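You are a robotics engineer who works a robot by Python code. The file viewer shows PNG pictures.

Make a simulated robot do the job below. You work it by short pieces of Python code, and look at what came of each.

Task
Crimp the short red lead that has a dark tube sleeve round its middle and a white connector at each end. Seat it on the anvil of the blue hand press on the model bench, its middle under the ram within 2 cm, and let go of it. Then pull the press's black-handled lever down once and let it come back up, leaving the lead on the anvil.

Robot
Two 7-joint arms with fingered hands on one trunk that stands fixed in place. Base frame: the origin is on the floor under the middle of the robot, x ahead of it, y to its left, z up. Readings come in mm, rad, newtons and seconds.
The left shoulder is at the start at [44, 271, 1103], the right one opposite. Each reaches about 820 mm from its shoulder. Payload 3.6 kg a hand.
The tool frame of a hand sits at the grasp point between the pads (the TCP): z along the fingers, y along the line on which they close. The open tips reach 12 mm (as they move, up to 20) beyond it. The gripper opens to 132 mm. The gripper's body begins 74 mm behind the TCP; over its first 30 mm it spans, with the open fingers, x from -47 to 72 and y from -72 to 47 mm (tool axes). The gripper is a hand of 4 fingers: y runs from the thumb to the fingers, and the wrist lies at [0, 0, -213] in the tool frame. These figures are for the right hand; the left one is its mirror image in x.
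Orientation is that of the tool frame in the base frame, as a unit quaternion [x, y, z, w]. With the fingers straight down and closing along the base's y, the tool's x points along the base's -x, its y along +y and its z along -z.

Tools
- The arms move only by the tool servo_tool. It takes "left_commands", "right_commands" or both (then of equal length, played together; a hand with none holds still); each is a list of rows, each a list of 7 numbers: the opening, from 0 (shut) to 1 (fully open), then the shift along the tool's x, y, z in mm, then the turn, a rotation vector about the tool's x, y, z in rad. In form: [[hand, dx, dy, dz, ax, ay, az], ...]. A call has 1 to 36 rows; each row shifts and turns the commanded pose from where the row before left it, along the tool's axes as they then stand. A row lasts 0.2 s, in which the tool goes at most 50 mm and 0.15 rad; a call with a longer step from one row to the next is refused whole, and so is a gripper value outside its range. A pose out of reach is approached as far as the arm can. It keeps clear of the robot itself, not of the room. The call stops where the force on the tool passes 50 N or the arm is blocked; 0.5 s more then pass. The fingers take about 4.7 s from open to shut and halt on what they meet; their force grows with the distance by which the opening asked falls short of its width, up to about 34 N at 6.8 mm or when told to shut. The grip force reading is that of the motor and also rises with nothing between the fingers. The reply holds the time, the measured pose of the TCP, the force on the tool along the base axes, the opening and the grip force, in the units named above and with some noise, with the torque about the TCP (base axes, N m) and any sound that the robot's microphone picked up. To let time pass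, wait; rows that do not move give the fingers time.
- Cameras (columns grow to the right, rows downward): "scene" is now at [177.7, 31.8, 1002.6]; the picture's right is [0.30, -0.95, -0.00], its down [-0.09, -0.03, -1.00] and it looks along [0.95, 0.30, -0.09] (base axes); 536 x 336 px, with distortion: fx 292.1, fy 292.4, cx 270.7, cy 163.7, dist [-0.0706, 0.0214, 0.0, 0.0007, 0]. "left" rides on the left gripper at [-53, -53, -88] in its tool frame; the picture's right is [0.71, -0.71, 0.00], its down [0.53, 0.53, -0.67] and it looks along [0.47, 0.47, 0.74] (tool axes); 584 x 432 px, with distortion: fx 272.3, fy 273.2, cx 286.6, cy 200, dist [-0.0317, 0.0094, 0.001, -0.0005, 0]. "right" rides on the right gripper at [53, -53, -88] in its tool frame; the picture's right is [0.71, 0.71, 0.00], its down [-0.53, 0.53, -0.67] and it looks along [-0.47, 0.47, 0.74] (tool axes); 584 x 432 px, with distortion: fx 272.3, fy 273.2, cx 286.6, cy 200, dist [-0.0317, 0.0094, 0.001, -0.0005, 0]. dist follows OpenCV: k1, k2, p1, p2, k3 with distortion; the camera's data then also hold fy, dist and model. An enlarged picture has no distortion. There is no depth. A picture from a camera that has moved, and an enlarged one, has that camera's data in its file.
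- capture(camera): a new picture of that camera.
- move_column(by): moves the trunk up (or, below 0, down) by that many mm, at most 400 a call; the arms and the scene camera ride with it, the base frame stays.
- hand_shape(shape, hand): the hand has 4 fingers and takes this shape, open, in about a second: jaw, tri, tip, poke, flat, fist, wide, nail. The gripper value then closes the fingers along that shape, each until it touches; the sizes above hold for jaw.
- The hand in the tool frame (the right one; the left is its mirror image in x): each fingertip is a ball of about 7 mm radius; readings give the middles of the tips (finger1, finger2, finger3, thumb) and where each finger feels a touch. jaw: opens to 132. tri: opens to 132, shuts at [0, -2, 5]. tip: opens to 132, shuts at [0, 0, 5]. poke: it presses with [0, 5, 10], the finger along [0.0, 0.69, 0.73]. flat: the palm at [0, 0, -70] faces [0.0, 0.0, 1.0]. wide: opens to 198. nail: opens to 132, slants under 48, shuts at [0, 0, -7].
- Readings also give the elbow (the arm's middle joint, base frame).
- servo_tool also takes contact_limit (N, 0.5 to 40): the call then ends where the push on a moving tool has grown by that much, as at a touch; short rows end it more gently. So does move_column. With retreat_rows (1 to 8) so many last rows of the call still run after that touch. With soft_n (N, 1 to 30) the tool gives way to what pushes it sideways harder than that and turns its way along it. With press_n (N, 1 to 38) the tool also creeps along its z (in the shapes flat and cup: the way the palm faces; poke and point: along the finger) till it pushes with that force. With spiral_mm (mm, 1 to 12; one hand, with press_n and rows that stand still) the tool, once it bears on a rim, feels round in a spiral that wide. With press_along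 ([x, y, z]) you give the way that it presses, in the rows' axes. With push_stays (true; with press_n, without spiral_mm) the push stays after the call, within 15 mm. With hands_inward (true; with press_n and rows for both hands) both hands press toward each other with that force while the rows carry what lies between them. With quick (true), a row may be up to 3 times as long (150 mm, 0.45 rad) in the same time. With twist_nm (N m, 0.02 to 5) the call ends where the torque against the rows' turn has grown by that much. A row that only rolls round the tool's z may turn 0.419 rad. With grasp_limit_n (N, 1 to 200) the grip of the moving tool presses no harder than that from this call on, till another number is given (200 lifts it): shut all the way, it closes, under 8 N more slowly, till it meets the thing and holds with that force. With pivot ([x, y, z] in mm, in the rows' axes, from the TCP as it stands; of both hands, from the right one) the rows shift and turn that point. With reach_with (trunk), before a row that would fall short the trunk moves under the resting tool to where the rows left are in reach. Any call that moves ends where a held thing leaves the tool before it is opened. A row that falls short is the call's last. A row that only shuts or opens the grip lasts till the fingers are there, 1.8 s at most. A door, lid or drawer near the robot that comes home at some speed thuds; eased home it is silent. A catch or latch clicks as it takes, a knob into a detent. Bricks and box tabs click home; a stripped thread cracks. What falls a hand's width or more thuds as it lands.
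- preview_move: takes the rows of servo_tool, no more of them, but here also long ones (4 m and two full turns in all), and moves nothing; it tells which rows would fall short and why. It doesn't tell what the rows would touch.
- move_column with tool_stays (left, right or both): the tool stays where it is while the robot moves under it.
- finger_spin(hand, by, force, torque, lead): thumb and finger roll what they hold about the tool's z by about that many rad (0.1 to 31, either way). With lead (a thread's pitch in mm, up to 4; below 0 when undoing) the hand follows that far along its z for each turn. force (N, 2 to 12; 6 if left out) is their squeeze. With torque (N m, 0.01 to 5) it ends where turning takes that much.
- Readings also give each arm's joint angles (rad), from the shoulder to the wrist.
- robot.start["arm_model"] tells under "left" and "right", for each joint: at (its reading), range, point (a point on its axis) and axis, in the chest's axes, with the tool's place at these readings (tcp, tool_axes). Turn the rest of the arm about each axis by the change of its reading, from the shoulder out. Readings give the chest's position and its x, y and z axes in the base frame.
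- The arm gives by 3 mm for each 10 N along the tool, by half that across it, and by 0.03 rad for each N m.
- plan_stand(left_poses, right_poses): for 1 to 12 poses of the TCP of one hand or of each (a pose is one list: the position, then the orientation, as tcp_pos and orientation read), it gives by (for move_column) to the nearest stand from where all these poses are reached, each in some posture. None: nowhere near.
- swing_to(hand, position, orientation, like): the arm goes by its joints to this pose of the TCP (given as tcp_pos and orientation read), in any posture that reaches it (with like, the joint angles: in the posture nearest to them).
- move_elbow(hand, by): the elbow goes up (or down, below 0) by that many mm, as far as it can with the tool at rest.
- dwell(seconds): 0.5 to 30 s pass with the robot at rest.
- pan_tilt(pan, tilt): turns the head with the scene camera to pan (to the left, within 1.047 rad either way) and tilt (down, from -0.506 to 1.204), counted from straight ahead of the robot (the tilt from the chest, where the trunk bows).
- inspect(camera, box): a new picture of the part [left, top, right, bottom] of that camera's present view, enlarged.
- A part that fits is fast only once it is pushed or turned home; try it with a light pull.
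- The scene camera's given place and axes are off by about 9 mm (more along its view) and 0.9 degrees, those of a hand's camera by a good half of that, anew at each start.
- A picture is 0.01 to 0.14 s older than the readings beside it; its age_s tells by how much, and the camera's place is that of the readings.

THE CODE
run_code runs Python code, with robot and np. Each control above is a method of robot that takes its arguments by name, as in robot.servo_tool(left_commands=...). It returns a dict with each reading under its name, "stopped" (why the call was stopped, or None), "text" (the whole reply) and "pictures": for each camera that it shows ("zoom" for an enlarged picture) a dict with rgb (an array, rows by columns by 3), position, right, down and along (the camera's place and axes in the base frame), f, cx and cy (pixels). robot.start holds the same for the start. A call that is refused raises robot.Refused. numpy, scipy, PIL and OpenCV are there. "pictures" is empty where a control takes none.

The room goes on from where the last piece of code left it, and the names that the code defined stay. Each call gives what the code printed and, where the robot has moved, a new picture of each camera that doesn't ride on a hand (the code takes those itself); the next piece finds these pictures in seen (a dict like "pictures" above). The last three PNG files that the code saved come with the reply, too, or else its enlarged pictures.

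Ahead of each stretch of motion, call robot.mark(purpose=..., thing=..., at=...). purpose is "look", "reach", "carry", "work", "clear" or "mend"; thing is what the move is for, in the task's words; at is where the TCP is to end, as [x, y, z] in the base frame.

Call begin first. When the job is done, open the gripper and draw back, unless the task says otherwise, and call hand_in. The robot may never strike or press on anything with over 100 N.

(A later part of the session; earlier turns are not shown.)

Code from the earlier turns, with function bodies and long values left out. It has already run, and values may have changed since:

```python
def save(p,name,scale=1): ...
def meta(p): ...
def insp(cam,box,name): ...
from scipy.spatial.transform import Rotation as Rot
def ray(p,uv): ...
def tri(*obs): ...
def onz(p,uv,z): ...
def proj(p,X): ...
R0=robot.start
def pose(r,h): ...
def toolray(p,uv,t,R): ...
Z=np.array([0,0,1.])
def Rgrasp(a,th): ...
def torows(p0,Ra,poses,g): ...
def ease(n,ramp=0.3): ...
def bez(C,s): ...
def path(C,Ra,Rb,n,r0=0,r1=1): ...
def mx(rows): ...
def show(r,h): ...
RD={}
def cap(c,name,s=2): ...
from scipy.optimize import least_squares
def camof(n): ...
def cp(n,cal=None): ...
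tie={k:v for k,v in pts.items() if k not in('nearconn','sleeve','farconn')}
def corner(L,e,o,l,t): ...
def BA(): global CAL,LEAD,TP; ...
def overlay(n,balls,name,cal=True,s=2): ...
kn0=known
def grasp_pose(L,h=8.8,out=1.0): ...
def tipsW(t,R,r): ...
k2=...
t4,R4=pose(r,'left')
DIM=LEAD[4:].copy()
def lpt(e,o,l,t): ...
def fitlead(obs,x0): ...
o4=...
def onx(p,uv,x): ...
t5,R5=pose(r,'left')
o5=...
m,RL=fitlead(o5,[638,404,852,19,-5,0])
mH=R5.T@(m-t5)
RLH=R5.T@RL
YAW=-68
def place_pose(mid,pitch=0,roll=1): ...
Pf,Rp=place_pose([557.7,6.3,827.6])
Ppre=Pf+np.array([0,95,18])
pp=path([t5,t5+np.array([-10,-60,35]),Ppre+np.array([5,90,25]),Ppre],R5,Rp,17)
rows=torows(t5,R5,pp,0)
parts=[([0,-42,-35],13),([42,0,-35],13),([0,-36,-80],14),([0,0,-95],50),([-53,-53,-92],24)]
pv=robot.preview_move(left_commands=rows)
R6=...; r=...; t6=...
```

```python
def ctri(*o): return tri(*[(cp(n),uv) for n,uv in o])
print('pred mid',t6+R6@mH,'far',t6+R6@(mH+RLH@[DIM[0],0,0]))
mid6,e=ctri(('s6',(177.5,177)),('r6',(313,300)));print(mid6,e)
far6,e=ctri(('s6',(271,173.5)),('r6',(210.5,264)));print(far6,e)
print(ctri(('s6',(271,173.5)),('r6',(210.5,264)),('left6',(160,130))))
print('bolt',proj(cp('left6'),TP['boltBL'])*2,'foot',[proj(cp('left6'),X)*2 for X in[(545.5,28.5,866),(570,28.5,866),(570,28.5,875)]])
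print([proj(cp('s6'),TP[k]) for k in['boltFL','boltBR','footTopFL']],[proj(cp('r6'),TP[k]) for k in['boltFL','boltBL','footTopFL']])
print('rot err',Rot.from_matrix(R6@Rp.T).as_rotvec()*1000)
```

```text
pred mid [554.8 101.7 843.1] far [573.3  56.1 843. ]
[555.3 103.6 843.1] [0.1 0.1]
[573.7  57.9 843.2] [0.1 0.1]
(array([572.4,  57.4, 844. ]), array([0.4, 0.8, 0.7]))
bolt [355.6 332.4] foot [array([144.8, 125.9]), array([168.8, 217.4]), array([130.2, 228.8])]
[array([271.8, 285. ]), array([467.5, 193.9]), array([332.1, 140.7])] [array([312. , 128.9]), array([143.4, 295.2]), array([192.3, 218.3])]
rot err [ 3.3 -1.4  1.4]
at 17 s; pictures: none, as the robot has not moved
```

```python
BOX={'foot':([545.5,-20,866],[570.5,29,875.5]),'ram':([550,-4,875],[567,13,984]),'col':([590,-16,821],[630,24,975]),'head':([563,-16,925],[630,24,975])}
def finger(rr):
    dip=(np.interp(rr,[5,14,28,73],[21,29,40.5,65.5]),np.interp(rr,[5,14,28,73],[-6,-7.5,-10,-14]))
    pip=(np.interp(rr,[5,14,28,73],[36,41.5,49,56]),np.interp(rr,[5,14,28,73],[-32,-34,-38,-42]))
    J=np.array([(rr,5),dip,pip,(38,-82)]);rad=[7,9,11,12];o=[]
    for i in range(3):
        for s in np.linspace(0,1,6):o.append((J[i]*(1-s)+J[i+1]*s,rad[i]*(1-s)+rad[i+1]*s))
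    return o
def clear(t,R,rs):
    out={}
    S=[(t+R@np.array([d[0]*q[0],d[1]*q[0],q[1]]),rad) for d,rr in zip([(-1,0),(0,1),(1,0),(0,-1)],rs) for q,rad in finger(rr)]+[(t+R@np.array([0,0,-100]),50)]
    for k,(a,b) in BOX.items(): out[k]=round(float(min(np.linalg.norm(X-np.clip(X,a,b))-rad for X,rad in S)),1)
    return out
tgt=t6+np.array([557.5,7.5,831.6])-mid6
print(tgt,clear(tgt,R6,[5,5,14,14]),clear(tgt-Z*4,R6,[21]*4))
pp=path([t6,tgt+np.array([0,35,2]),tgt],R6,R6,11)
rows=torows(t6,R6,pp,0);print(mx(rows))
pv=robot.preview_move(left_commands=rows);print(pv['text'])
if 'every row is in reach' in pv['text'] and min(clear(tgt,R6,[5,5,14,14]).values())>5:
    r=robot.servo_tool(left_commands=rows);show(r,'left');RD['m7']=r
    t7,R7=pose(r,'left')
    cap('left','left7');insp('scene',[290,210,450,315],'s7');insp('right',[200,95,300,170],'r7')
```

```text
[539.7  45.9 841.9] {'foot': 8.4, 'ram': 23.0, 'col': 27.6, 'head': 36.9} {'foot': 5.9, 'ram': 22.4, 'col': 18.5, 'head': 37.0}
(np.float64(11.2), np.float64(0.0), 11)
every row is in reach
left fingertips at the last pose, as now bent (base frame): [[540.0, 40.0, 842.0], [546.0, 42.0, 841.0], [548.0, 55.0, 834.0], [529.0, 48.0, 834.0]]
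stopped None {'tcp_pos': [540.0, 47.4, 844.3], 'orientation': [0.789, 0.536, -0.075, 0.29], 'wrist_force': [-0.2, -0.1, -1.1], 'moment': [0.0, 0.0, 0.03], 'gripper_width': 13.3, 'grasp_force': 13.9, 'shape': 'jaw', 'fingertips': [[-5.0, 0.3, 3.5], [-0.7, 4.4, 4.0], [13.9, -0.1, 4.8], [-0.4, -14.3, 3.9]], 'touch': [None, None, [10.8, -3.1, 4.7], [3.8, -11.2, 3.6]], 'joint angles': [1.719, 0.775, -1.794, 1.58, -1.157, 0.527, -2.594], 'elbow': [346.7, 377.5, 1139.4], "left joints allow a turn about the tool's z of": [0.524, -6.283]} {'t': 19.3, 'trunk travel left (down, up)': [-344.0, 332.0], 'chest position': [15.1, -0.1, 1067.7], 'head pan, tilt': [0.309, 0.091]}
s7 (332, 536, 3) {'position': [177.8, 31.8, 1003.5], 'right': [0.3037, -0.9528, -0.0002], 'down': [-0.0865, -0.0273, -0.9959], 'along': [0.9488, 0.3025, -0.0907], 'f': 875.0, 'cx': -40.0, 'cy': -138.9, 'age_s': 0.082}
r7 (436, 584, 3) {'position': [296.9, -109.0, 1358.7], 'right': [-0.7074, 0.7068, 0.0004], 'down': [0.5265, 0.5266, 0.6673], 'along': [0.4715, 0.4722, -0.7448], 'f': 1572.6, 'cx': 504.8, 'cy': 609.3, 'age_s': 0.08}
at 19 s; pictures: scene, left7.png, s7.png, r7.png
```

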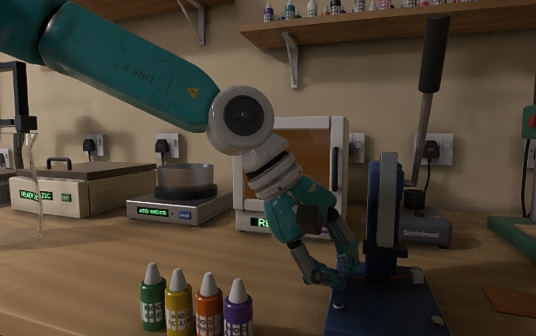

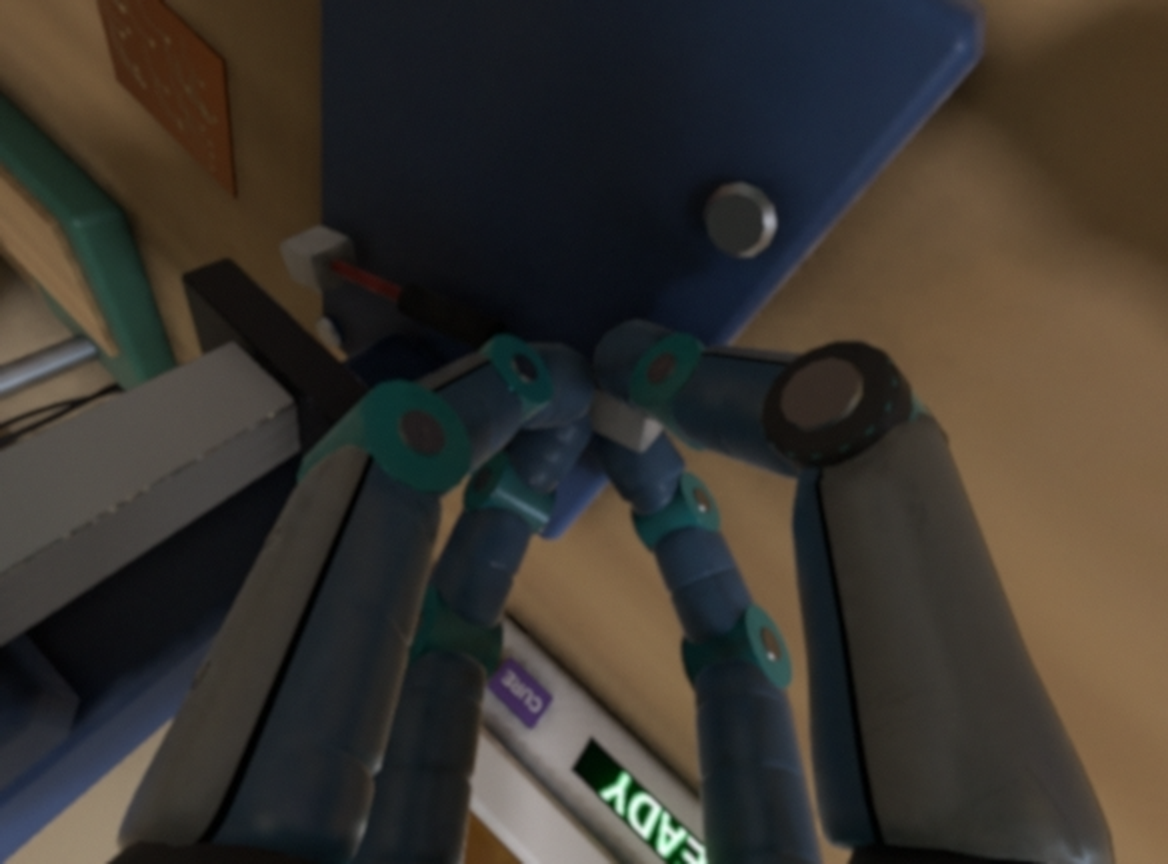

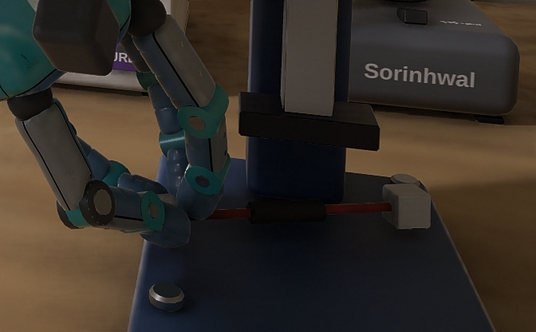

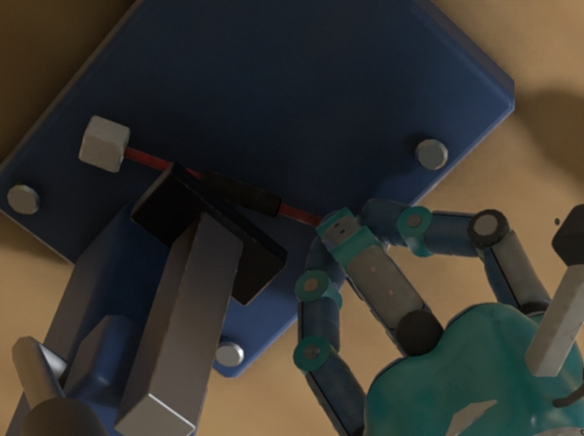

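```python
mid7,e=ctri(('s7',(287,211)),('r7',(241,193)));print(mid7,e)
far7,e=ctri(('s7',(407,206)),('r7',(105,143)));print(far7,e,'near',2*mid7-far7)
print('boltFL',ctri(('s7',(166,291)),('r7',(431,155)),('left7',(368.5,110))))
print('edge',[onz(cp('left7'),uv,821) for uv in[(368,168),(490,28),(277,268)]])
d=np.r_[np.array([558,5.5])-mid7[:2],0];print(d)
poses=[(t7+d*.5-Z*1.5,R7),(t7+d-Z*3,R7)]+[(t7+d-Z*z,R7) for z in[4.5,5.7,6.7,7.5,8.3,9.1,9.9,10.7]]
if np.linalg.norm(d)<7:
    r=robot.servo_tool(left_commands=torows(t7,R7,poses,0),contact_limit=2.5);show(r,'left');RD['m8']=r
    t8,R8=pose(r,'left')
    insp('left',[110,80,400,260],'l8');insp('scene',[290,210,450,315],'s8');insp('right',[200,95,300,170],'r8')
```

```text
[557.    9.9 833.4] [0.3 0.3]
[575.8 -35.9 833.2] [0.2 0.2] near [538.2  55.7 833.7]
boltFL (array([499.3,  49.9, 827.4]), array([1.7, 1.4, 2.3]))
edge [array([519.3,  59. , 821. ]), array([468.8,  59.1, 821. ]), array([621.7,  57.1, 821. ])]
[ 1.  -4.4  0. ]
stopped stopped in row 6 (left hand): the force on the tool changed by as much as was asked; the commanded pose now lies on the row's line, as far along as the tool got {'tcp_pos': [542.4, 42.2, 837.1], 'orientation': [0.789, 0.536, -0.075, 0.29], 'wrist_force': [0.2, -0.1, 2.0], 'moment': [-0.01, 0.02, 0.0], 'gripper_width': 13.2, 'grasp_force': 13.5, 'shape': 'jaw', 'fingertips': [[-5.0, 0.3, 3.5], [-0.7, 4.4, 4.0], [13.9, -0.1, 4.8], [-0.4, -14.3, 3.9]], 'touch': [None, None, [11.4, -2.6, 5.1], [3.0, -11.0, 4.2]], 'joint angles': [1.712, 0.754, -1.796, 1.562, -1.164, 0.522, -2.587], 'elbow': [349.9, 373.9, 1131.9], "left joints allow a turn about the tool's z of": [0.524, -6.283]} {'t': 21.1, 'trunk travel left (down, up)': [-345.0, 331.0], 'chest position': [15.0, -0.1, 1067.7], 'head pan,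 tilt': [0.309, 0.091], 'stopped in row 6 (left hand)': "the force on the tool changed by as much as was asked; the commanded pose now lies on the row's line, as far along as the tool got"}
l8 (436, 584, 3) {'position': [456.0, 60.0, 912.2], 'right': [-0.3353, 0.7487, -0.5719], 'down': [0.5575, 0.647, 0.5201], 'along': [0.7595, -0.1445, -0.6343], 'f': 540.3, 'cx': 356.1, 'cy': 279.1, 'age_s': 0.068}
s8 (332, 536, 3) {'position': [177.7, 31.8, 1003.5], 'right': [0.3037, -0.9528, -0.0002], 'down': [-0.0865, -0.0273, -0.9959], 'along': [0.9488, 0.3025, -0.0907], 'f': 875.0, 'cx': -40.0, 'cy': -138.9, 'age_s': 0.08}
r8 (436, 584, 3) {'position': [296.8, -109.0, 1358.7], 'right': [-0.7074, 0.7068, 0.0004], 'down': [0.5266, 0.5266, 0.6673], 'along': [0.4715, 0.4722, -0.7448], 'f': 1572.6, 'cx': 504.8, 'cy': 609.3, 'age_s': 0.079}
at 21 s; pictures: scene, l8.png, s8.png, r8.png
```

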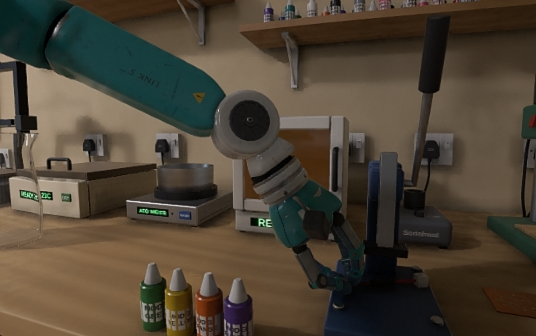

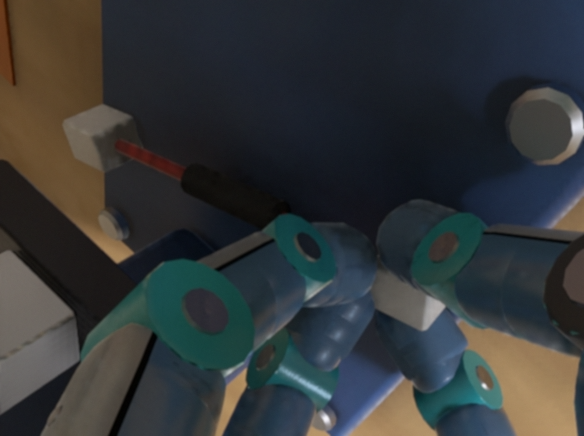

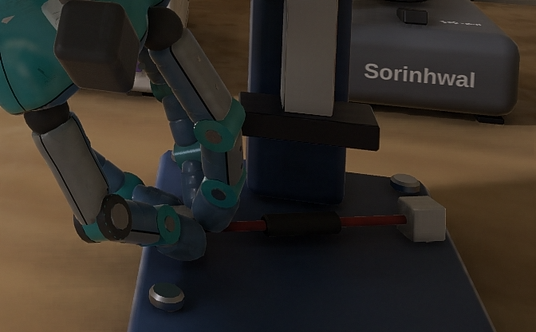

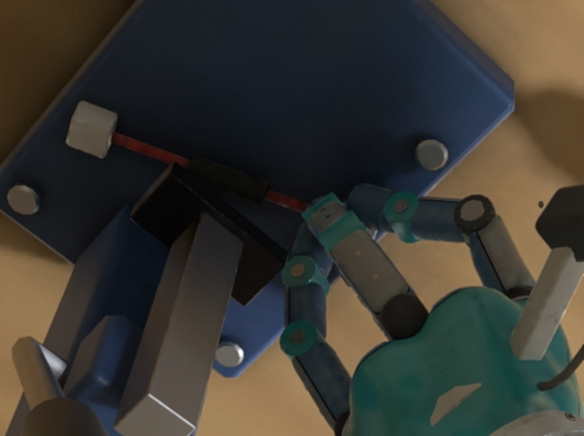

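```python
print('mid',*ctri(('s8',(302,226)),('r8',(228,180))))
fp=np.array([np.cos(np.radians(YAW)),np.sin(np.radians(YAW)),0])
a1=t8+Z*1.8-fp*.5;a2=t8+Z*3.5-fp*2.5
end=np.array([535,230,950.])
pp=[(t8,R8),(a1,R8),(a2,R8)]+path([a2,a2-fp*30+Z*22,end+np.array([0,-90,-50]),end],R8,R8,14)
g=[.18,.225,.225]+[.225]*14
cl=[clear(q,Rq,[21.6]*4) for q,Rq in pp[:7]];print(cl)
mc=min(np.linalg.norm(q+Rq@np.array(c)-np.array([438.4,by,np.clip((q+Rq@np.array(c))[2],800,865)]))-rad-14 for q,Rq in pp for c,rad in parts for by in[137,169,200,232]);print(mc)
rows=torows(t8,R8,pp,g);rows[0]=[.18,0,0,0,0,0,0];print(mx(rows))
pv=robot.preview_move(left_commands=rows);print(pv['text'])
if 'every row is in reach' in pv['text'] and min(c['foot'] for c in cl)>2 and mc>15:
    robot.mark(purpose='clear',thing='short red lead',at=end.tolist())
    r=robot.servo_tool(left_commands=rows);show(r,'left');RD['m9']=r
    cap('left','left9');insp('scene',[290,210,450,315],'s9');insp('right',[200,95,300,170],'r9')
```

```text
mid [559.1   4.4 827.3] [0.7 0.7]
[{'foot': 2.6, 'ram': 19.2, 'col': 13.7, 'head': 32.5}, {'foot': 2.5, 'ram': 18.9, 'col': 14.1, 'head': 32.9}, {'foot': 3.2, 'ram': 19.7, 'col': 15.9, 'head': 34.1}, {'foot': 5.3, 'ram': 20.7, 'col': 18.5, 'head': 35.0}, {'foot': 12.2, 'ram': 25.2, 'col': 26.2, 'head': 38.1}, {'foot': 19.4, 'ram': 34.8, 'col': 38.1, 'head': 45.3}, {'foot': 33.1, 'ram': 48.6, 'col': 53.0, 'head': 56.9}]
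30.89436881339273
(np.float64(19.7), np.float64(0.0), 17)
every row is in reach
left fingertips at the last pose, as now bent (base frame): [[534.0, 223.0, 950.0], [541.0, 226.0, 948.0], [542.0, 239.0, 941.0], [524.0, 231.0, 942.0]]
stopped None {'tcp_pos': [535.8, 229.4, 952.5], 'orientation': [0.789, 0.536, -0.076, 0.29], 'wrist_force': [-0.5, -0.7, -0.8], 'moment': [-0.01, 0.02, -0.04], 'gripper_width': 29.0, 'grasp_force': 0.1, 'shape': 'jaw', 'fingertips': [[-20.8, -0.7, 5.7], [0.2, 20.8, 4.4], [21.2, 0.2, 5.6], [-0.6, -21.1, 5.5]], 'joint angles': [1.688, 1.286, -1.59, 1.667, -0.918, 0.902, -3.0], 'elbow': [253.8, 502.4, 1167.3], "left joints allow a turn about the tool's z of": [0.0, -6.283]} {'t': 25.6, 'trunk travel left (down, up)': [-345.0, 331.0], 'chest position': [15.0, 0.4, 1068.4], 'head pan, tilt': [0.309, 0.091]}
s9 (332, 536, 3) {'position': [177.8, 31.8, 1004.0], 'right': [0.3037, -0.9528, -0.0002], 'down': [-0.0865, -0.0273, -0.9959], 'along': [0.9488, 0.3025, -0.0907], 'f': 875.0, 'cx': -40.0, 'cy': -138.9, 'age_s': 0.069}
r9 (436, 584, 3) {'position': [296.9, -109.0, 1358.7], 'right': [-0.7074, 0.7068, 0.0004], 'down': [0.5266, 0.5266, 0.6673], 'along': [0.4715, 0.4722, -0.7448], 'f': 1572.6, 'cx': 504.8, 'cy': 609.3, 'age_s': 0.067}
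at 26 s; pictures: scene, left9.png, s9.png, r9.png
```

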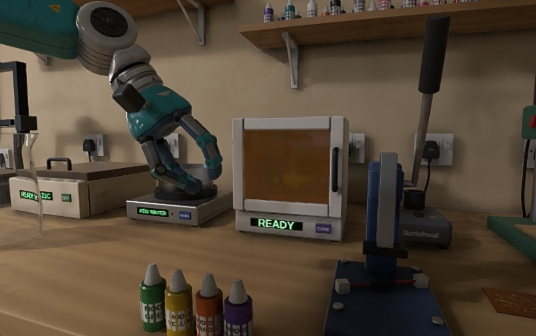

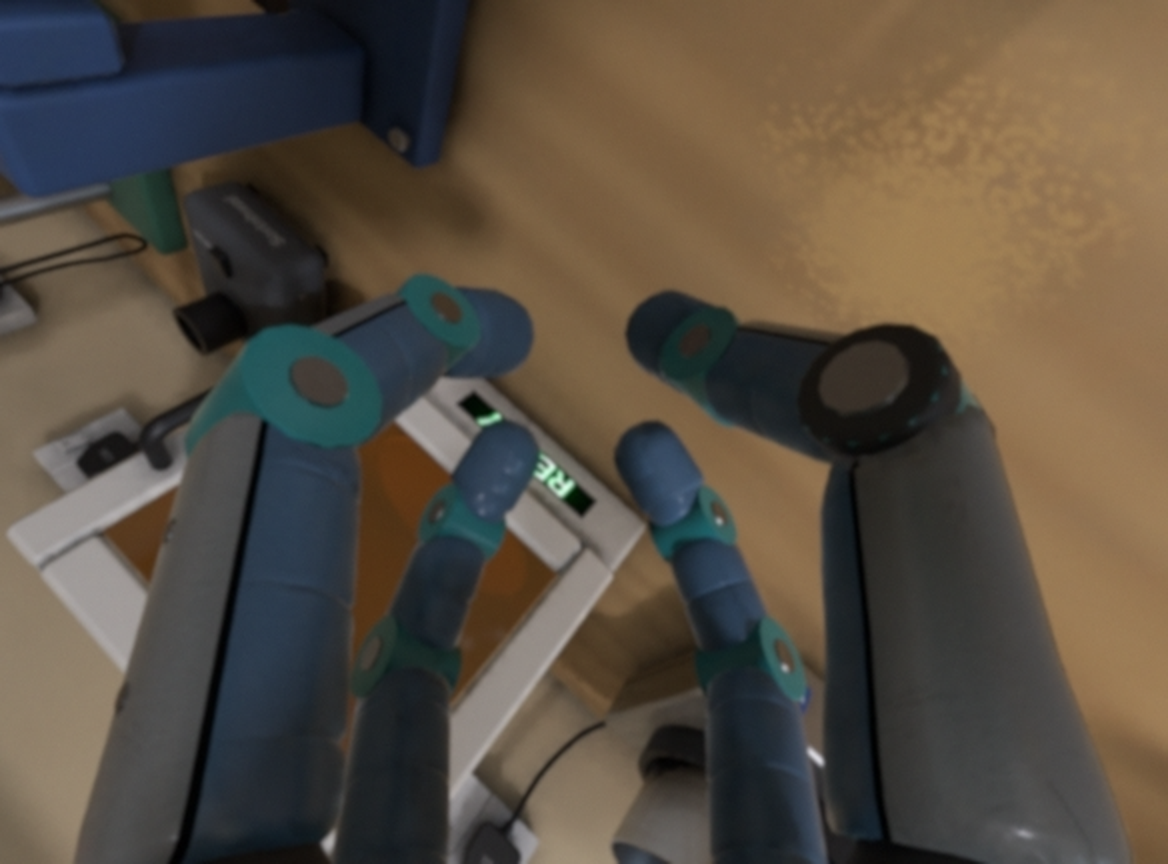

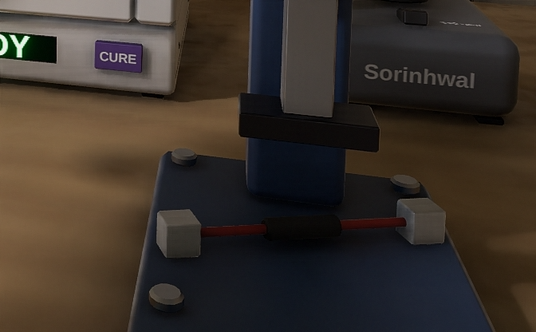

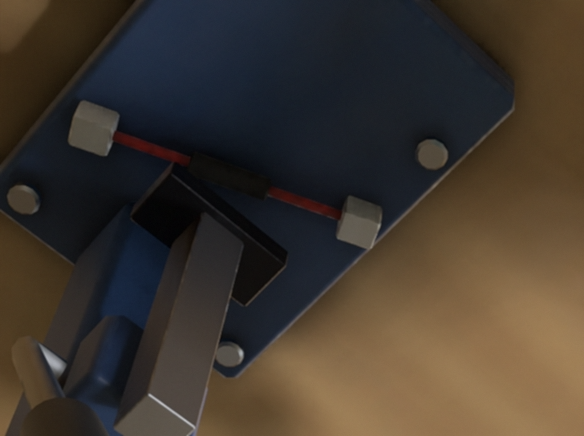

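```python
print('mid',*ctri(('s9',(302.5,227)),('r9',(229,176))))
print('red thing',[onz(cp('right0'),uv,815) for uv in[(87,32),(40,0),(103,0)]],'green',[onz(cp('right0'),uv,820) for uv in[(93,92),(5,36),(58,160)]])
robot.mark(purpose='look',thing="press's black-handled lever",at=[515,-30,1076])
r=robot.pan_tilt(pan=-0.35,tilt=0.1);print(r['text']);RD['m10']=r
cap('scene','scene10')
```

```text
mid [557.4   3.9 828.1] [0.3 0.3]
red thing [array([ 611.2, -292.4,  815. ]), array([ 617.3, -364.3,  815. ]), array([ 545. , -289.7,  815. ])] green [array([ 708.5, -245.2,  820. ]), array([ 715.5, -392.6,  820. ]), array([ 934.8, -247.9,  820. ])]
t: 27.0
left_tcp_pos: [535.7, 229.1, 952.0]
left_orientation: [0.789, 0.536, -0.076, 0.29]
left_wrist_force: [-0.2, 0.1, 0.6]
left_moment: [-0.04, -0.01, -0.01]
left_gripper_width: 29.0
left_grasp_force: 0.0
left_shape: jaw
left_fingertips: [[-20.8, -0.7, 5.7], [0.2, 20.8, 4.4], [21.2, 0.2, 5.6], [-0.6, -21.1, 5.5]]
left_joint angles: [1.688, 1.285, -1.592, 1.667, -0.92, 0.901, -3.0]
left_elbow: [253.8, 502.4, 1167.3]
right_tcp_pos: [350.6, -56.0, 1270.4]
right_orientation: [0.0, 1.0, 0.0, -0.001]
right_wrist_force: [0.2, -0.1, 0.2]
right_moment: [-0.01, -0.01, 0.06]
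right_gripper_width: 131.9
right_grasp_force: 0.2
right_shape: jaw
right_fingertips: [[72.1, -0.9, 5.4], [-0.3, 71.9, 4.1], [-72.5, 0.8, 4.6], [0.4, -72.6, 5.0]]
right_joint angles: [2.473, 0.681, -1.351, 1.166, 2.375, -2.007, -0.342]
right_elbow: [246.0, -285.2, 1345.2]
trunk travel left (down, up): [-345.0, 331.0]
chest position: [15.0, 0.4, 1068.4]
chest axes: [[0.9978, 0.0, -0.0662], [0.0, 1.0, 0.0], [0.0662, 0.0, 0.9978]]
head pan, tilt: [-0.351, 0.099]
at 27 s; pictures: scene, scene10.png
```

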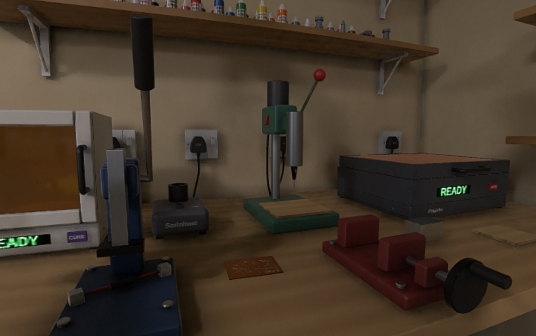

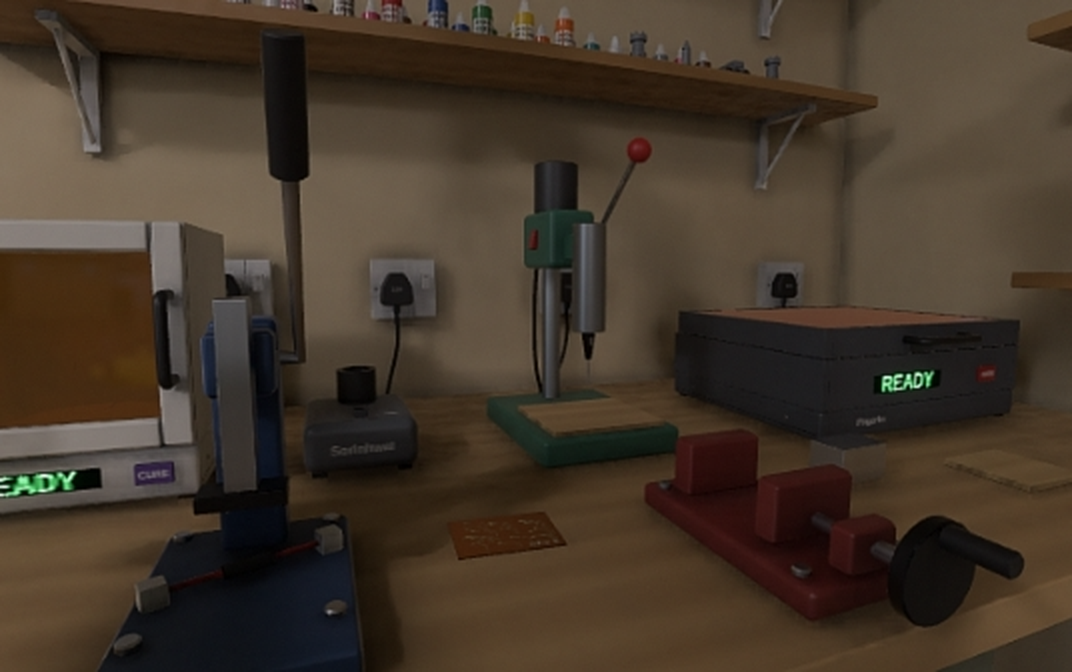

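```python
insp('scene',[110,5,180,100],'s10_handle');insp('scene',[95,135,175,205],'s10_head')
PIV=TP['pivot'].copy();PIV[1]=-29.5
u=TP['handletop']-PIV;A0=np.degrees(np.arctan2(-u[0],u[2]));print(A0,np.linalg.norm(u))
for rr in[110,115,120,188]:print(rr,proj(cp('s_handle'),PIV+u/np.linalg.norm(u)*rr))
Y=np.array([0,1.,0])
def lever_pose(a,beta=25,rad=153,cam='out',depth=3):
    a=np.radians(a);b=np.radians(beta)
    u=np.array([-np.sin(a),0,np.cos(a)]);tg=np.array([-np.cos(a),0,-np.sin(a)])
    z=np.cos(b)*Y+np.sin(b)*tg
    c={'out':u,'in':-u,'low':np.cross(u,z),'up':np.cross(z,u)}[cam]
    w=np.cross(z,c)
    R=np.column_stack([(c+w)/2**.5,(w-c)/2**.5,z])
    return PIV+rad*u-depth*z,R
tr,Rr=pose(RD['m10'],'right')
for cam in['out','low','in']:
    g0,Rg0=lever_pose(A0,cam=cam)
    way=[(g0-70*Rg0[:,2],Rg0),(g0,Rg0)]+[lever_pose(a,cam=cam) for a in np.arange(40,131,10)]
    print(cam,np.linalg.norm(Rot.from_matrix(Rg0@Rr.T).as_rotvec()),robot.preview_move(right_commands=torows(tr,Rr,way,.5))['text'])
```

```text
s10_handle (332, 536, 3) {'position': [176.4, -35.9, 1003.0], 'right': [-0.3433, -0.9392, 0.0003], 'down': [-0.0944, 0.0341, -0.995], 'along': [0.9345, -0.3416, -0.1003], 'f': 965.8, 'cx': 695.7, 'cy': 544.4, 'age_s': 0.082}
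s10_head (332, 536, 3) {'position': [176.4, -35.9, 1003.0], 'right': [-0.3433, -0.9392, 0.0003], 'down': [-0.0944, 0.0341, -0.995], 'along': [0.9345, -0.3416, -0.1003], 'f': 1350.8, 'cx': 908.2, 'cy': 135.8, 'age_s': 0.082}
29.524268399674586 188.13478049184272
110 [253.5 282.6]
115 [255.8 269. ]
120 [258.1 255.1]
188 [294.2  35.6]
out 1.9280929451814819 every row is in reach
right fingertips at the last pose, as now bent (base frame): [[404.0, -7.0, 849.0], [482.0, -7.0, 915.0], [541.0, -50.0, 844.0], [463.0, -50.0, 777.0]]
low 1.3620192456933193 every row is in reach
right fingertips at the last pose, as now bent (base frame): [[463.0, -50.0, 778.0], [404.0, -7.0, 849.0], [482.0, -7.0, 914.0], [542.0, -50.0, 844.0]]
in 2.0277976079551654 right hand would fall short: row 9, 10, 11, 12 (row 9: joint 7 at its end (1 is at the shoulder); short by 10.0 mm and 0.07 rad; another posture of the arm reaches the last pose; with reach_with the robot looks for a place from which the rows are in reach)
right fingertips at the last pose, as now bent (base frame): [[541.0, -50.0, 844.0], [463.0, -50.0, 778.0], [404.0, -7.0, 849.0], [482.0, -6.0, 915.0]]
at 27 s; pictures: scene, s10_handle.png, s10_head.png
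```

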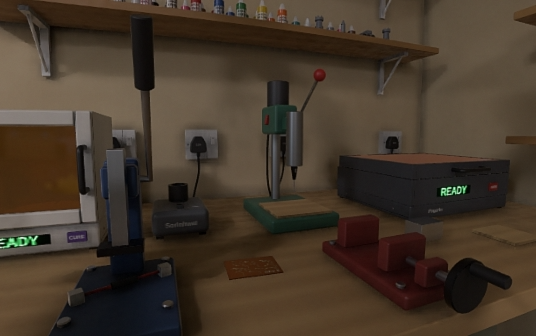

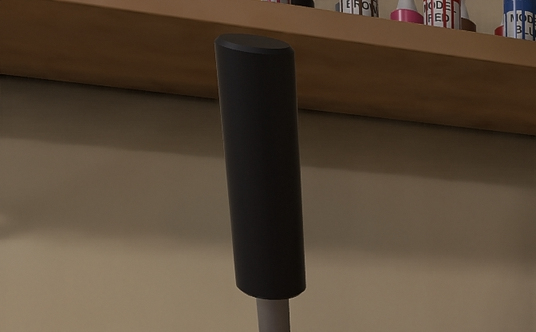

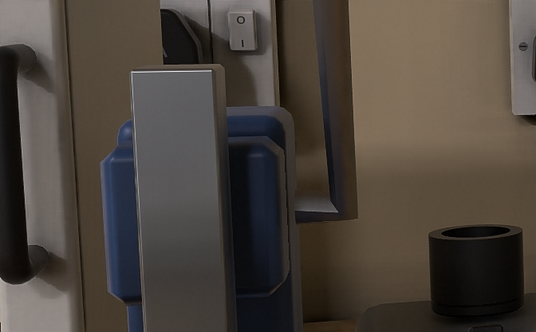

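```python
tie['handletop']=tie['handletop'][:2]+[('s10_handle',(254,43))]
tie['pivot']=tie['pivot'][:2]+[('s10_head',(344,208))]
tie['ramtopFL']=tie['ramtopFL'][:2]+[('s10_head',(132,70))]
tie['ramtopFR']=tie['ramtopFR'][:2]+[('s10_head',(213,70))]
tie['boltFL']=tie['boltFL'][:2]+[('l8',(542,127))]
tie['boltBR']=tie['boltBR'][:2]+[('l8',(110,223))]
BA()
PIV=TP['pivot'].copy();u=TP['handletop']-PIV;A0=np.degrees(np.arctan2(-u[0],u[2]));print(PIV,A0,u)
g0,Rg0=lever_pose(A0);pre=g0-60*Rg0[:,2]
n=20
pp=path([tr,tr+np.array([80,-90,-10]),pre-70*Rg0[:,2]+Z*20,pre],Rr,Rg0,n)
g=np.maximum(.5,1-np.arange(1,n+1)*.035)
def segd(X,a,b):
    s=np.clip((X-a)@(b-a)/((b-a)@(b-a)),0,1);return np.linalg.norm(X-a-s*(b-a))
def hclear(t,R,gi):
    rr=7+66*gi
    S=[(t+R@np.array([d[0]*q[0],d[1]*q[0],q[1]]),rad) for d in[(-1,0),(0,1),(1,0),(0,-1)] for q,rad in finger(rr)]+[(t+R@np.array([0,0,-100]),50),(t+R@np.array([53,-53,-92]),25)]
    return min(segd(X,PIV,TP['handletop'])-rad-10 for X,rad in S)
hc=np.array([hclear(q,Rq,gi) for (q,Rq),gi in zip(pp,g)]);print(hc)
print('wrist',np.array([q-213*Rq[:,2] for q,Rq in pp[::3]]))
rows=torows(tr,Rr,pp,g);print(mx(rows))
pv=robot.preview_move(right_commands=rows);print(pv['text'])
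if 'every row is in reach' in pv['text'] and hc.min()>25:
    robot.mark(purpose='reach',thing="press's black-handled lever",at=g0.tolist())
    r=robot.servo_tool(right_commands=rows);show(r,'right');RD['m11']=r
    cap('right','right11');insp('scene',[110,0,290,120],'s11')
```

```text
rms 0.6961861945289477 max 3.9611074487449947
{'scene': array([ 7.8, -0.6, 21.4, -1.9,  8.1,  0.2]), 'left': array([-1.7, -6.5, 11.9, -0.5,  3.1, -1.8]), 'right': array([-4.9, -1. , -3.7,  0.6, -4.4,  5.3])}
lead [638.6 404.4 800.2  19.   49.8  13.1  11.   13.2] [0.6 0.8 0.8 0.2 0.3 0.3 0.2 0.4]
boltBL [619.2  48.5 824.3] [1.7 0.8 1.1]
boltBR [619.4 -48.  824.2] [1.8 0.8 1.1]
boltFL [500.6  47.5 824.3] [0.8 0.4 1.1]
boltFR [499.8 -48.1 824.3] [1.8 1.1 1.1]
ramtopFL [550.5   8.2 984.2] [1.6 0.7 0.9]
ramtopFR [550.3  -8.7 984.1] [1.7 0.7 0.8]
footTopFL [545.4  24.7 873.8] [1.8 0.8 1.2]
footTopFR [546.1 -24.4 874.5] [1.8 0.8 1.2]
handletop [ 496.7  -34.7 1110.6] [2.  1.1 1.3]
pivot [590.7 -34.2 943.9] [2.8 1.  1.4]
dot [747.9 434.2 828.7] [1.9 1.5 1.4]
drb [748.  444.9 819.6] [2.  1.7 1.4]
drt [748.6 445.2 837. ] [2.3 1.9 1.6]
dlb [747.2 533.6 820.2] [2.3 2.5 1.7]
[590.7 -34.2 943.9] 29.422108998605506 [-94.   -0.6 166.7]
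[155.  152.4 147.7 141.7 135.1 128.7 123.  112.7 100.8  91.   83.8  79.3
  77.4  77.6  76.3  68.4  61.   54.1  49.   47. ]
wrist [[ 355.1  -59.  1483.1]
 [ 411.3 -100.6 1472.7]
 [ 497.5 -165.8 1431.4]
 [ 569.9 -225.5 1364.4]
 [ 618.8 -271.9 1280.2]
 [ 635.7 -292.9 1188.8]
 [ 619.4 -285.4 1137.5]]
(np.float64(19.9), np.float64(0.123), 20)
right hand would fall short: row 9, 11 (row 9: joint 5, 6 at its end (1 is at the shoulder); short by 11.0 mm and 0.07 rad; another posture of the arm reaches the last pose; with reach_with the robot looks for a place from which the rows are in reach)
right fingertips at the last pose, as now bent (base frame): [[551.0, -65.0, 1158.0], [601.0, -65.0, 1069.0], [520.0, -108.0, 1024.0], [469.0, -109.0, 1113.0]]
at 27 s; pictures: scene
```

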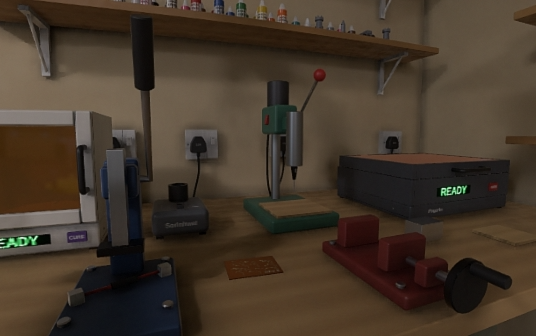

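```python
AM=R0['arm_model']['right'];q_at=np.array(AM['at']);lim=np.array(AM['range'])
Cp=np.array(RD['m10']['chest position']);CR=np.array(RD['m10']['chest axes']).T
def fk(q):
    Rm=np.eye(3);tm=np.zeros(3);ps=[]
    for i in range(7):
        p=np.array(AM['point'][i]);a=np.array(AM['axis'][i]);ps.append(Cp+CR@(Rm@p+tm))
        Ri=Rot.from_rotvec(a/np.linalg.norm(a)*(q[i]-q_at[i])).as_matrix()
        tm=tm+Rm@(p-Ri@p);Rm=Rm@Ri
    return Cp+CR@(Rm@np.array(AM['tcp'])+tm),CR@Rm@np.array(AM['tool_axes']).T,ps
def ik(q0,t,R):
    def res(q):
        a,b,_=fk(q);return np.r_[a-t,300*Rot.from_matrix(b@R.T).as_rotvec(),3*(q-q0)]
    s=least_squares(res,np.clip(q0,lim[:,0]+1e-3,lim[:,1]-1e-3),bounds=(lim[:,0],lim[:,1]));return s.x,np.linalg.norm(s.fun[:6])
def sim(poses,q,every=2):
    for i,(t,R) in enumerate(poses):
        q,e=ik(q,t,R)
        if i%every==every-1:print(i,' '.join('%5.2f'%v for v in q),'err %.1f'%e,'elbow',fk(q)[2][3],'wrist',fk(q)[2][5])
    return q
qr=np.array(RD['m10']['right_joint angles']);print(fk(qr)[0],tr)
BETA=20
g0,Rg0=lever_pose(A0,BETA);pre=g0-60*Rg0[:,2]
def bent(C,Ra,Rb,n,bump):
    return [(q,Rot.from_rotvec(np.array(bump)*np.sin(np.pi*e)).as_matrix()@Rq) for (q,Rq),e in zip(path(C,Ra,Rb,n),ease(n))]
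for bump in[[0,-.2,0],[0,-.35,-.1]]:
    pp=bent([tr,tr+np.array([70,-50,-70]),pre-50*Rg0[:,2]+np.array([-25,0,0]),pre],Rr,Rg0,n,bump)
    rows=torows(tr,Rr,pp,g);print(bump,mx(rows),min(hclear(q,Rq,gi) for (q,Rq),gi in zip(pp,g)))
    arc=[lever_pose(a,BETA) for a in np.arange(A0,125,10)]
    print(robot.preview_move(right_commands=torows(tr,Rr,pp+arc,.5))['text'])
    sim(pp+arc,qr)
```

```text
[ 349.7  -55.8 1272.3] [ 350.6  -56.  1270.4]
[0, -0.2, 0] (np.float64(17.7), np.float64(0.149), 20) 46.51540607761557
every row is in reach
right fingertips at the last pose, as now bent (base frame): [[389.0, -15.0, 886.0], [478.0, -15.0, 936.0], [525.0, -50.0, 853.0], [436.0, -50.0, 802.0]]
1  2.45  0.70 -1.36  1.18  2.39 -1.98 -0.31 err 0.0 elbow [ 251.3 -294.7 1339.9] wrist [ 361.8  -65.2 1477.4]
3  2.38  0.76 -1.37  1.21  2.43 -1.92 -0.24 err 0.0 elbow [ 262.1 -314.7 1327.4] wrist [ 390.5  -91.5 1459.7]
5  2.29  0.82 -1.39  1.24  2.48 -1.84 -0.15 err 0.0 elbow [ 275.2 -341.2 1307.5] wrist [ 429.1 -129.5 1431.2]
7  2.19  0.88 -1.41  1.24  2.55 -1.75 -0.09 err 0.0 elbow [ 287.6 -365.8 1282.8] wrist [ 469.3 -170.3 1394.9]
9  2.07  0.92 -1.42  1.22  2.64 -1.68 -0.04 err 0.0 elbow [ 299.5 -385.4 1254.4] wrist [ 509.1 -210.4 1350.5]
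11  1.95  0.94 -1.42  1.17  2.76 -1.62  0.02 err 0.0 elbow [ 311.3 -398.9 1222.6] wrist [ 546.2 -247.3 1297.5]
13  1.80  0.93 -1.39  1.10  2.86 -1.57  0.10 err 0.0 elbow [ 323.2 -407.4 1184.6] wrist [ 576.7 -278.  1237.2]
15  1.61  0.88 -1.21  1.05  2.86 -1.52  0.27 err 0.0 elbow [ 334.  -412.2 1132.1] wrist [ 595.9 -297.1 1176.4]
17  1.49  0.84 -1.10  1.06  2.86 -1.43  0.41 err 0.0 elbow [ 337.2 -412.7 1097.9] wrist [ 600.3 -297.7 1135.2]
19  1.45  0.83 -1.06  1.08  2.86 -1.37  0.47 err 0.0 elbow [ 337.  -413.8 1087.1] wrist [ 597.7 -293.4 1123.5]
21  1.40  0.86 -1.06  1.39  2.76 -1.09  0.39 err 0.0 elbow [ 331.8 -423.6 1075.5] wrist [ 550.6 -237.  1108.9]
23  1.30  0.95 -1.04  1.68  2.59 -0.87  0.18 err 0.0 elbow [ 310.3 -457.2 1060. ] wrist [ 496.5 -237.  1085.2]
25  1.18  1.00 -1.05  1.87  2.38 -0.67 -0.05 err 0.0 elbow [ 292.2 -477.  1037.5] wrist [ 453.9 -237.  1044.5]
27  1.05  0.99 -1.07  1.94  2.17 -0.50 -0.30 err 0.0 elbow [ 277.8 -484.3 1005.4] wrist [ 427.7 -237.   991.7]
29  0.89  0.91 -1.03  1.89  2.01 -0.40 -0.66 err 0.0 elbow [ 262.6 -478.   957.1] wrist [ 421.2 -237.   933. ]
[0, -0.35, -0.1] (np.float64(17.7), np.float64(0.161), 20) 46.978428085081035
every row is in reach
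right fingertips at the last pose, as now bent (base frame): [[390.0, -15.0, 886.0], [478.0, -15.0, 936.0], [525.0, -50.0, 853.0], [436.0, -50.0, 802.0]]
1  2.45  0.71 -1.36  1.20  2.38 -1.97 -0.30 err 0.0 elbow [ 249.8 -296.3 1341. ] wrist [ 358.5  -65.3 1477.4]
3  2.40  0.78 -1.38  1.26  2.40 -1.88 -0.19 err 0.0 elbow [ 256.5 -321.2 1331.3] wrist [ 377.8  -92.2 1460.3]
5  2.32  0.88 -1.40  1.35  2.42 -1.74 -0.08 err 0.0 elbow [ 263.8 -355.3 1314.2] wrist [ 404.3 -132.  1433.3]
7  2.22  0.97 -1.41  1.40  2.46 -1.60 -0.00 err 0.0 elbow [ 270.9 -387.5 1291. ] wrist [ 435.2 -175.1 1399. ]
9  2.10  1.03 -1.41  1.40  2.55 -1.49  0.03 err 0.0 elbow [ 279.8 -412.  1262.5] wrist [ 471.9 -216.9 1356.6]
11  1.96  1.04 -1.41  1.35  2.67 -1.43  0.05 err 0.0 elbow [ 292.4 -425.9 1229.7] wrist [ 513.1 -254.3 1305. ]
13  1.82  1.01 -1.40  1.25  2.83 -1.42  0.08 err 0.0 elbow [ 308.3 -428.6 1193.2] wrist [ 553.6 -283.7 1244.1]
15  1.61  0.93 -1.23  1.13  2.86 -1.44  0.24 err 0.0 elbow [ 326.8 -424.1 1137.9] wrist [ 584.9 -300.  1180.4]
17  1.49  0.86 -1.10  1.08  2.86 -1.41  0.40 err 0.0 elbow [ 335.6 -415.9 1099. ] wrist [ 597.6 -298.4 1136.2]
19  1.45  0.83 -1.06  1.08  2.86 -1.37  0.47 err 0.0 elbow [ 337.  -413.8 1087.1] wrist [ 597.7 -293.4 1123.5]
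21  1.40  0.86 -1.06  1.39  2.76 -1.09  0.39 err 0.0 elbow [ 331.8 -423.6 1075.5] wrist [ 550.6 -237.  1108.9]
23  1.30  0.95 -1.04  1.68  2.59 -0.87  0.18 err 0.0 elbow [ 310.3 -457.2 1060. ] wrist [ 496.5 -237.  1085.2]
25  1.18  1.00 -1.05  1.87  2.38 -0.67 -0.05 err 0.0 elbow [ 292.2 -477.  1037.5] wrist [ 453.9 -237.  1044.5]
27  1.05  0.99 -1.07  1.94  2.17 -0.50 -0.30 err 0.0 elbow [ 277.8 -484.3 1005.4] wrist [ 427.7 -237.   991.7]
29  0.89  0.91 -1.03  1.89  2.01 -0.40 -0.66 err 0.0 elbow [ 262.6 -478.   957.1] wrist [ 421.2 -237.   933. ]
at 27 s; pictures: scene
```

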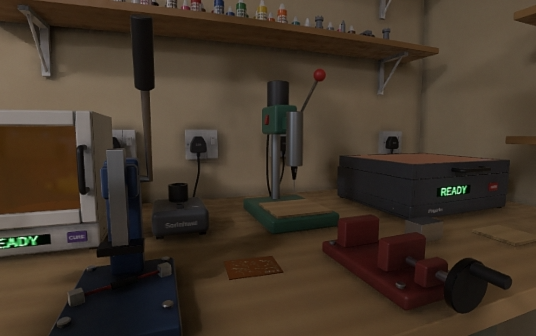

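```python
n=21;pre=g0-50*Rg0[:,2]
g=np.maximum(.45,1-np.arange(1,n+1)*.033)
pp=bent([tr,tr+np.array([70,-50,-70]),pre-50*Rg0[:,2]+np.array([-25,0,0]),pre],Rr,Rg0,n,[0,-.2,0])
rows=torows(tr,Rr,pp,g);hc=min(hclear(q,Rq,gi) for (q,Rq),gi in zip(pp,g));print(mx(rows),hc)
pv=robot.preview_move(right_commands=rows);print(pv['text'])
if 'every row is in reach' in pv['text'] and hc>25:
    robot.mark(purpose='reach',thing="press's black-handled lever",at=g0.tolist())
    r=robot.servo_tool(right_commands=rows);show(r,'right');RD['m11']=r
    cap('right','right11');insp('scene',[110,0,290,120],'s11');print(pre)
```

```text
(np.float64(16.8), np.float64(0.141), 21) 37.02536722353495
every row is in reach
right fingertips at the last pose, as now bent (base frame): [[545.0, -62.0, 1155.0], [595.0, -62.0, 1066.0], [512.0, -97.0, 1019.0], [461.0, -97.0, 1108.0]]
stopped None {'tcp_pos': [529.5, -82.4, 1087.0], 'orientation': [-0.539, -0.542, -0.298, 0.572], 'wrist_force': [0.0, -0.7, -0.8], 'moment': [0.0, 0.02, 0.0], 'gripper_width': 59.5, 'grasp_force': 0.0, 'shape': 'jaw', 'fingertips': [[35.8, 0.0, 4.8], [0.1, 37.0, 4.7], [-35.7, 0.1, 5.5], [0.2, -37.3, 5.1]], 'joint angles': [1.297, 0.71, -0.668, 1.117, 2.513, -1.428, 0.675], 'elbow': [340.0, -396.5, 1038.7], "right joints allow a turn about the tool's z of": [2.443, -3.84]} {'t': 32.4, 'trunk travel left (down, up)': [-345.0, 331.0], 'chest position': [15.7, 0.1, 1067.6], 'head pan, tilt': [-0.351, 0.099]}
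s11 (332, 536, 3) {'position': [176.6, -36.0, 1002.3], 'right': [-0.3434, -0.9392, 0.0003], 'down': [-0.0945, 0.0342, -0.9949], 'along': [0.9344, -0.3417, -0.1005], 'f': 767.4, 'cx': 461.7, 'cy': 446.7, 'age_s': 0.078}
[ 531.3  -84.  1086.1]
at 32 s; pictures: scene, right11.png, s11.png
```

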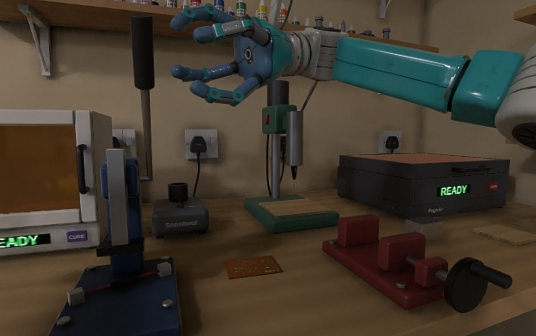

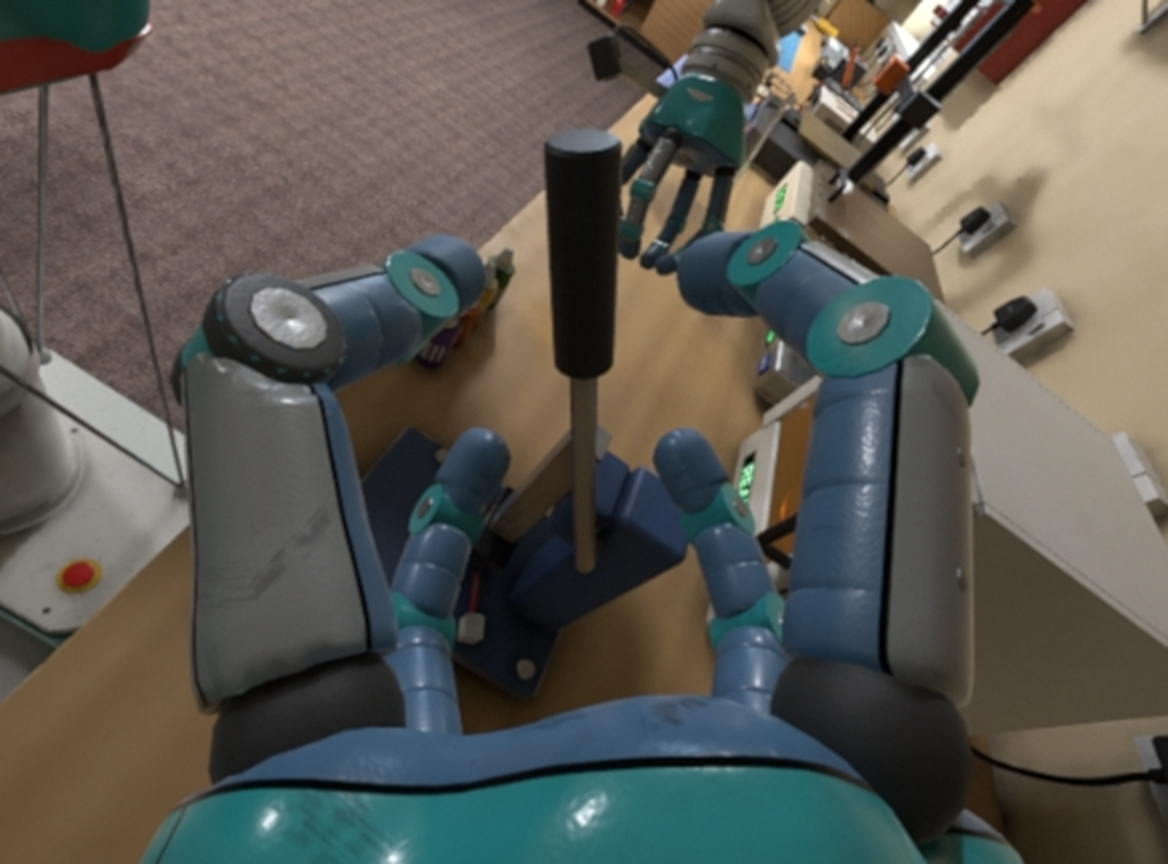

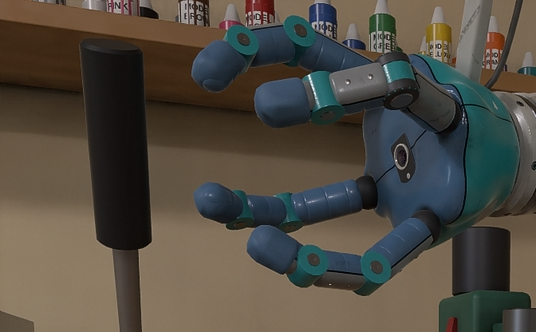

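```python
t11,R11=pose(RD['m11'],'right')
W11=np.array([[36.5,0,5],[0,36.5,5],[-36.5,0,5],[0,-36.5,5]])@R11.T+t11
k11=[('right11',(357,137),W11[0],2),('right11',(341.5,229),W11[1],2),('right11',(240,228),W11[2],2),('right11',(225,135.5),W11[3],2),('s11',(211,70),W11[0],3),('s11',(213,200),W11[1],3),('s11',(268,244),W11[2],3),('s11',(277,104),W11[3],3)]
for nn,uv,X,s in k11: print(nn,uv,proj(cp(nn),X))
for k in['handletop','pivot','boltBR']:print(k,proj(cp('right11'),TP[k]))
known=kn0+k2+k11
tie['handletop']=tie['handletop'][:3]+[('right11',(291,71))]
tie['pivot']=tie['pivot'][:3]+[('right11',(292.7,281.5))]
tie['boltBR']=tie['boltBR'][:3]+[('right11',(263,334))]
BA()
PIV=TP['pivot'].copy();u=TP['handletop']-PIV;A0=np.degrees(np.arctan2(-u[0],u[2]));print(PIV,A0,u)
insp('right',[215,205,365,355],'r11')
```

```text
right11 (357, 137) [369.  136.7]
right11 (341.5, 229) [349.5 226.4]
right11 (240, 228) [250.  226.7]
right11 (225, 135.5) [237.7 137.1]
s11 (211, 70) [208.9  72.6]
s11 (213, 200) [209.9 198.7]
s11 (268, 244) [262.5 240.7]
s11 (277, 104) [266.7 105. ]
handletop [300.2  71.3]
pivot [295.4 282.3]
boltBR [265.1 334.5]
rms 0.7244405496560491 max 3.824495570145775
{'scene': array([ 4.7, -0.8, 21. , -2.1, 13.1, -0.8]), 'left': array([-1.7, -6.6, 11.5, -1.2,  3.1, -1.1]), 'right': array([  0.4,  -1.4,  -3.7,  -0.1, -11. ,   4.2])}
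lead [638.6 404.3 800.2  19.   49.8  13.2  11.   13.2] [0.6 0.8 0.8 0.2 0.3 0.3 0.2 0.4]
boltBL [618.4  49.  824.5] [1.5 0.7 0.9]
boltBR [618.6 -47.6 824.4] [1.4 0.7 0.9]
boltFL [500.3  47.6 824.5] [0.8 0.4 0.9]
boltFR [498.6 -47.1 824.5] [1.6 1.  0.9]
ramtopFL [548.9   9.3 984.4] [1.1 0.5 0.6]
ramtopFR [548.6  -7.6 984.3] [1.4 0.5 0.6]
footTopFL [544.2  25.6 874.1] [1.6 0.7 1.1]
footTopFR [544.8 -23.5 874.9] [1.4 0.6 1.1]
handletop [ 494.9  -33.  1110.2] [1.2 0.8 0.9]
pivot [589.5 -33.2 944.2] [2.3 0.9 1.2]
dot [748.3 434.2 828.5] [1.8 1.5 1.3]
drb [748.4 444.9 819.4] [1.9 1.7 1.4]
drt [749.  445.2 836.7] [2.2 1.9 1.6]
dlb [747.7 532.9 820.1] [2.2 2.5 1.7]
[589.5 -33.2 944.2] 29.668349499747325 [-94.6   0.3 166. ]
r11 (436, 584, 3) {'position': [518.0, -166.2, 1167.0], 'right': [0.819, 0.3426, 0.4603], 'down': [0.564, -0.628, -0.5362], 'along': [0.1053, 0.6987, -0.7076], 'f': 786.8, 'cx': 281.7, 'cy': -14.5, 'age_s': 0.077}
at 32 s; pictures: r11.png
```

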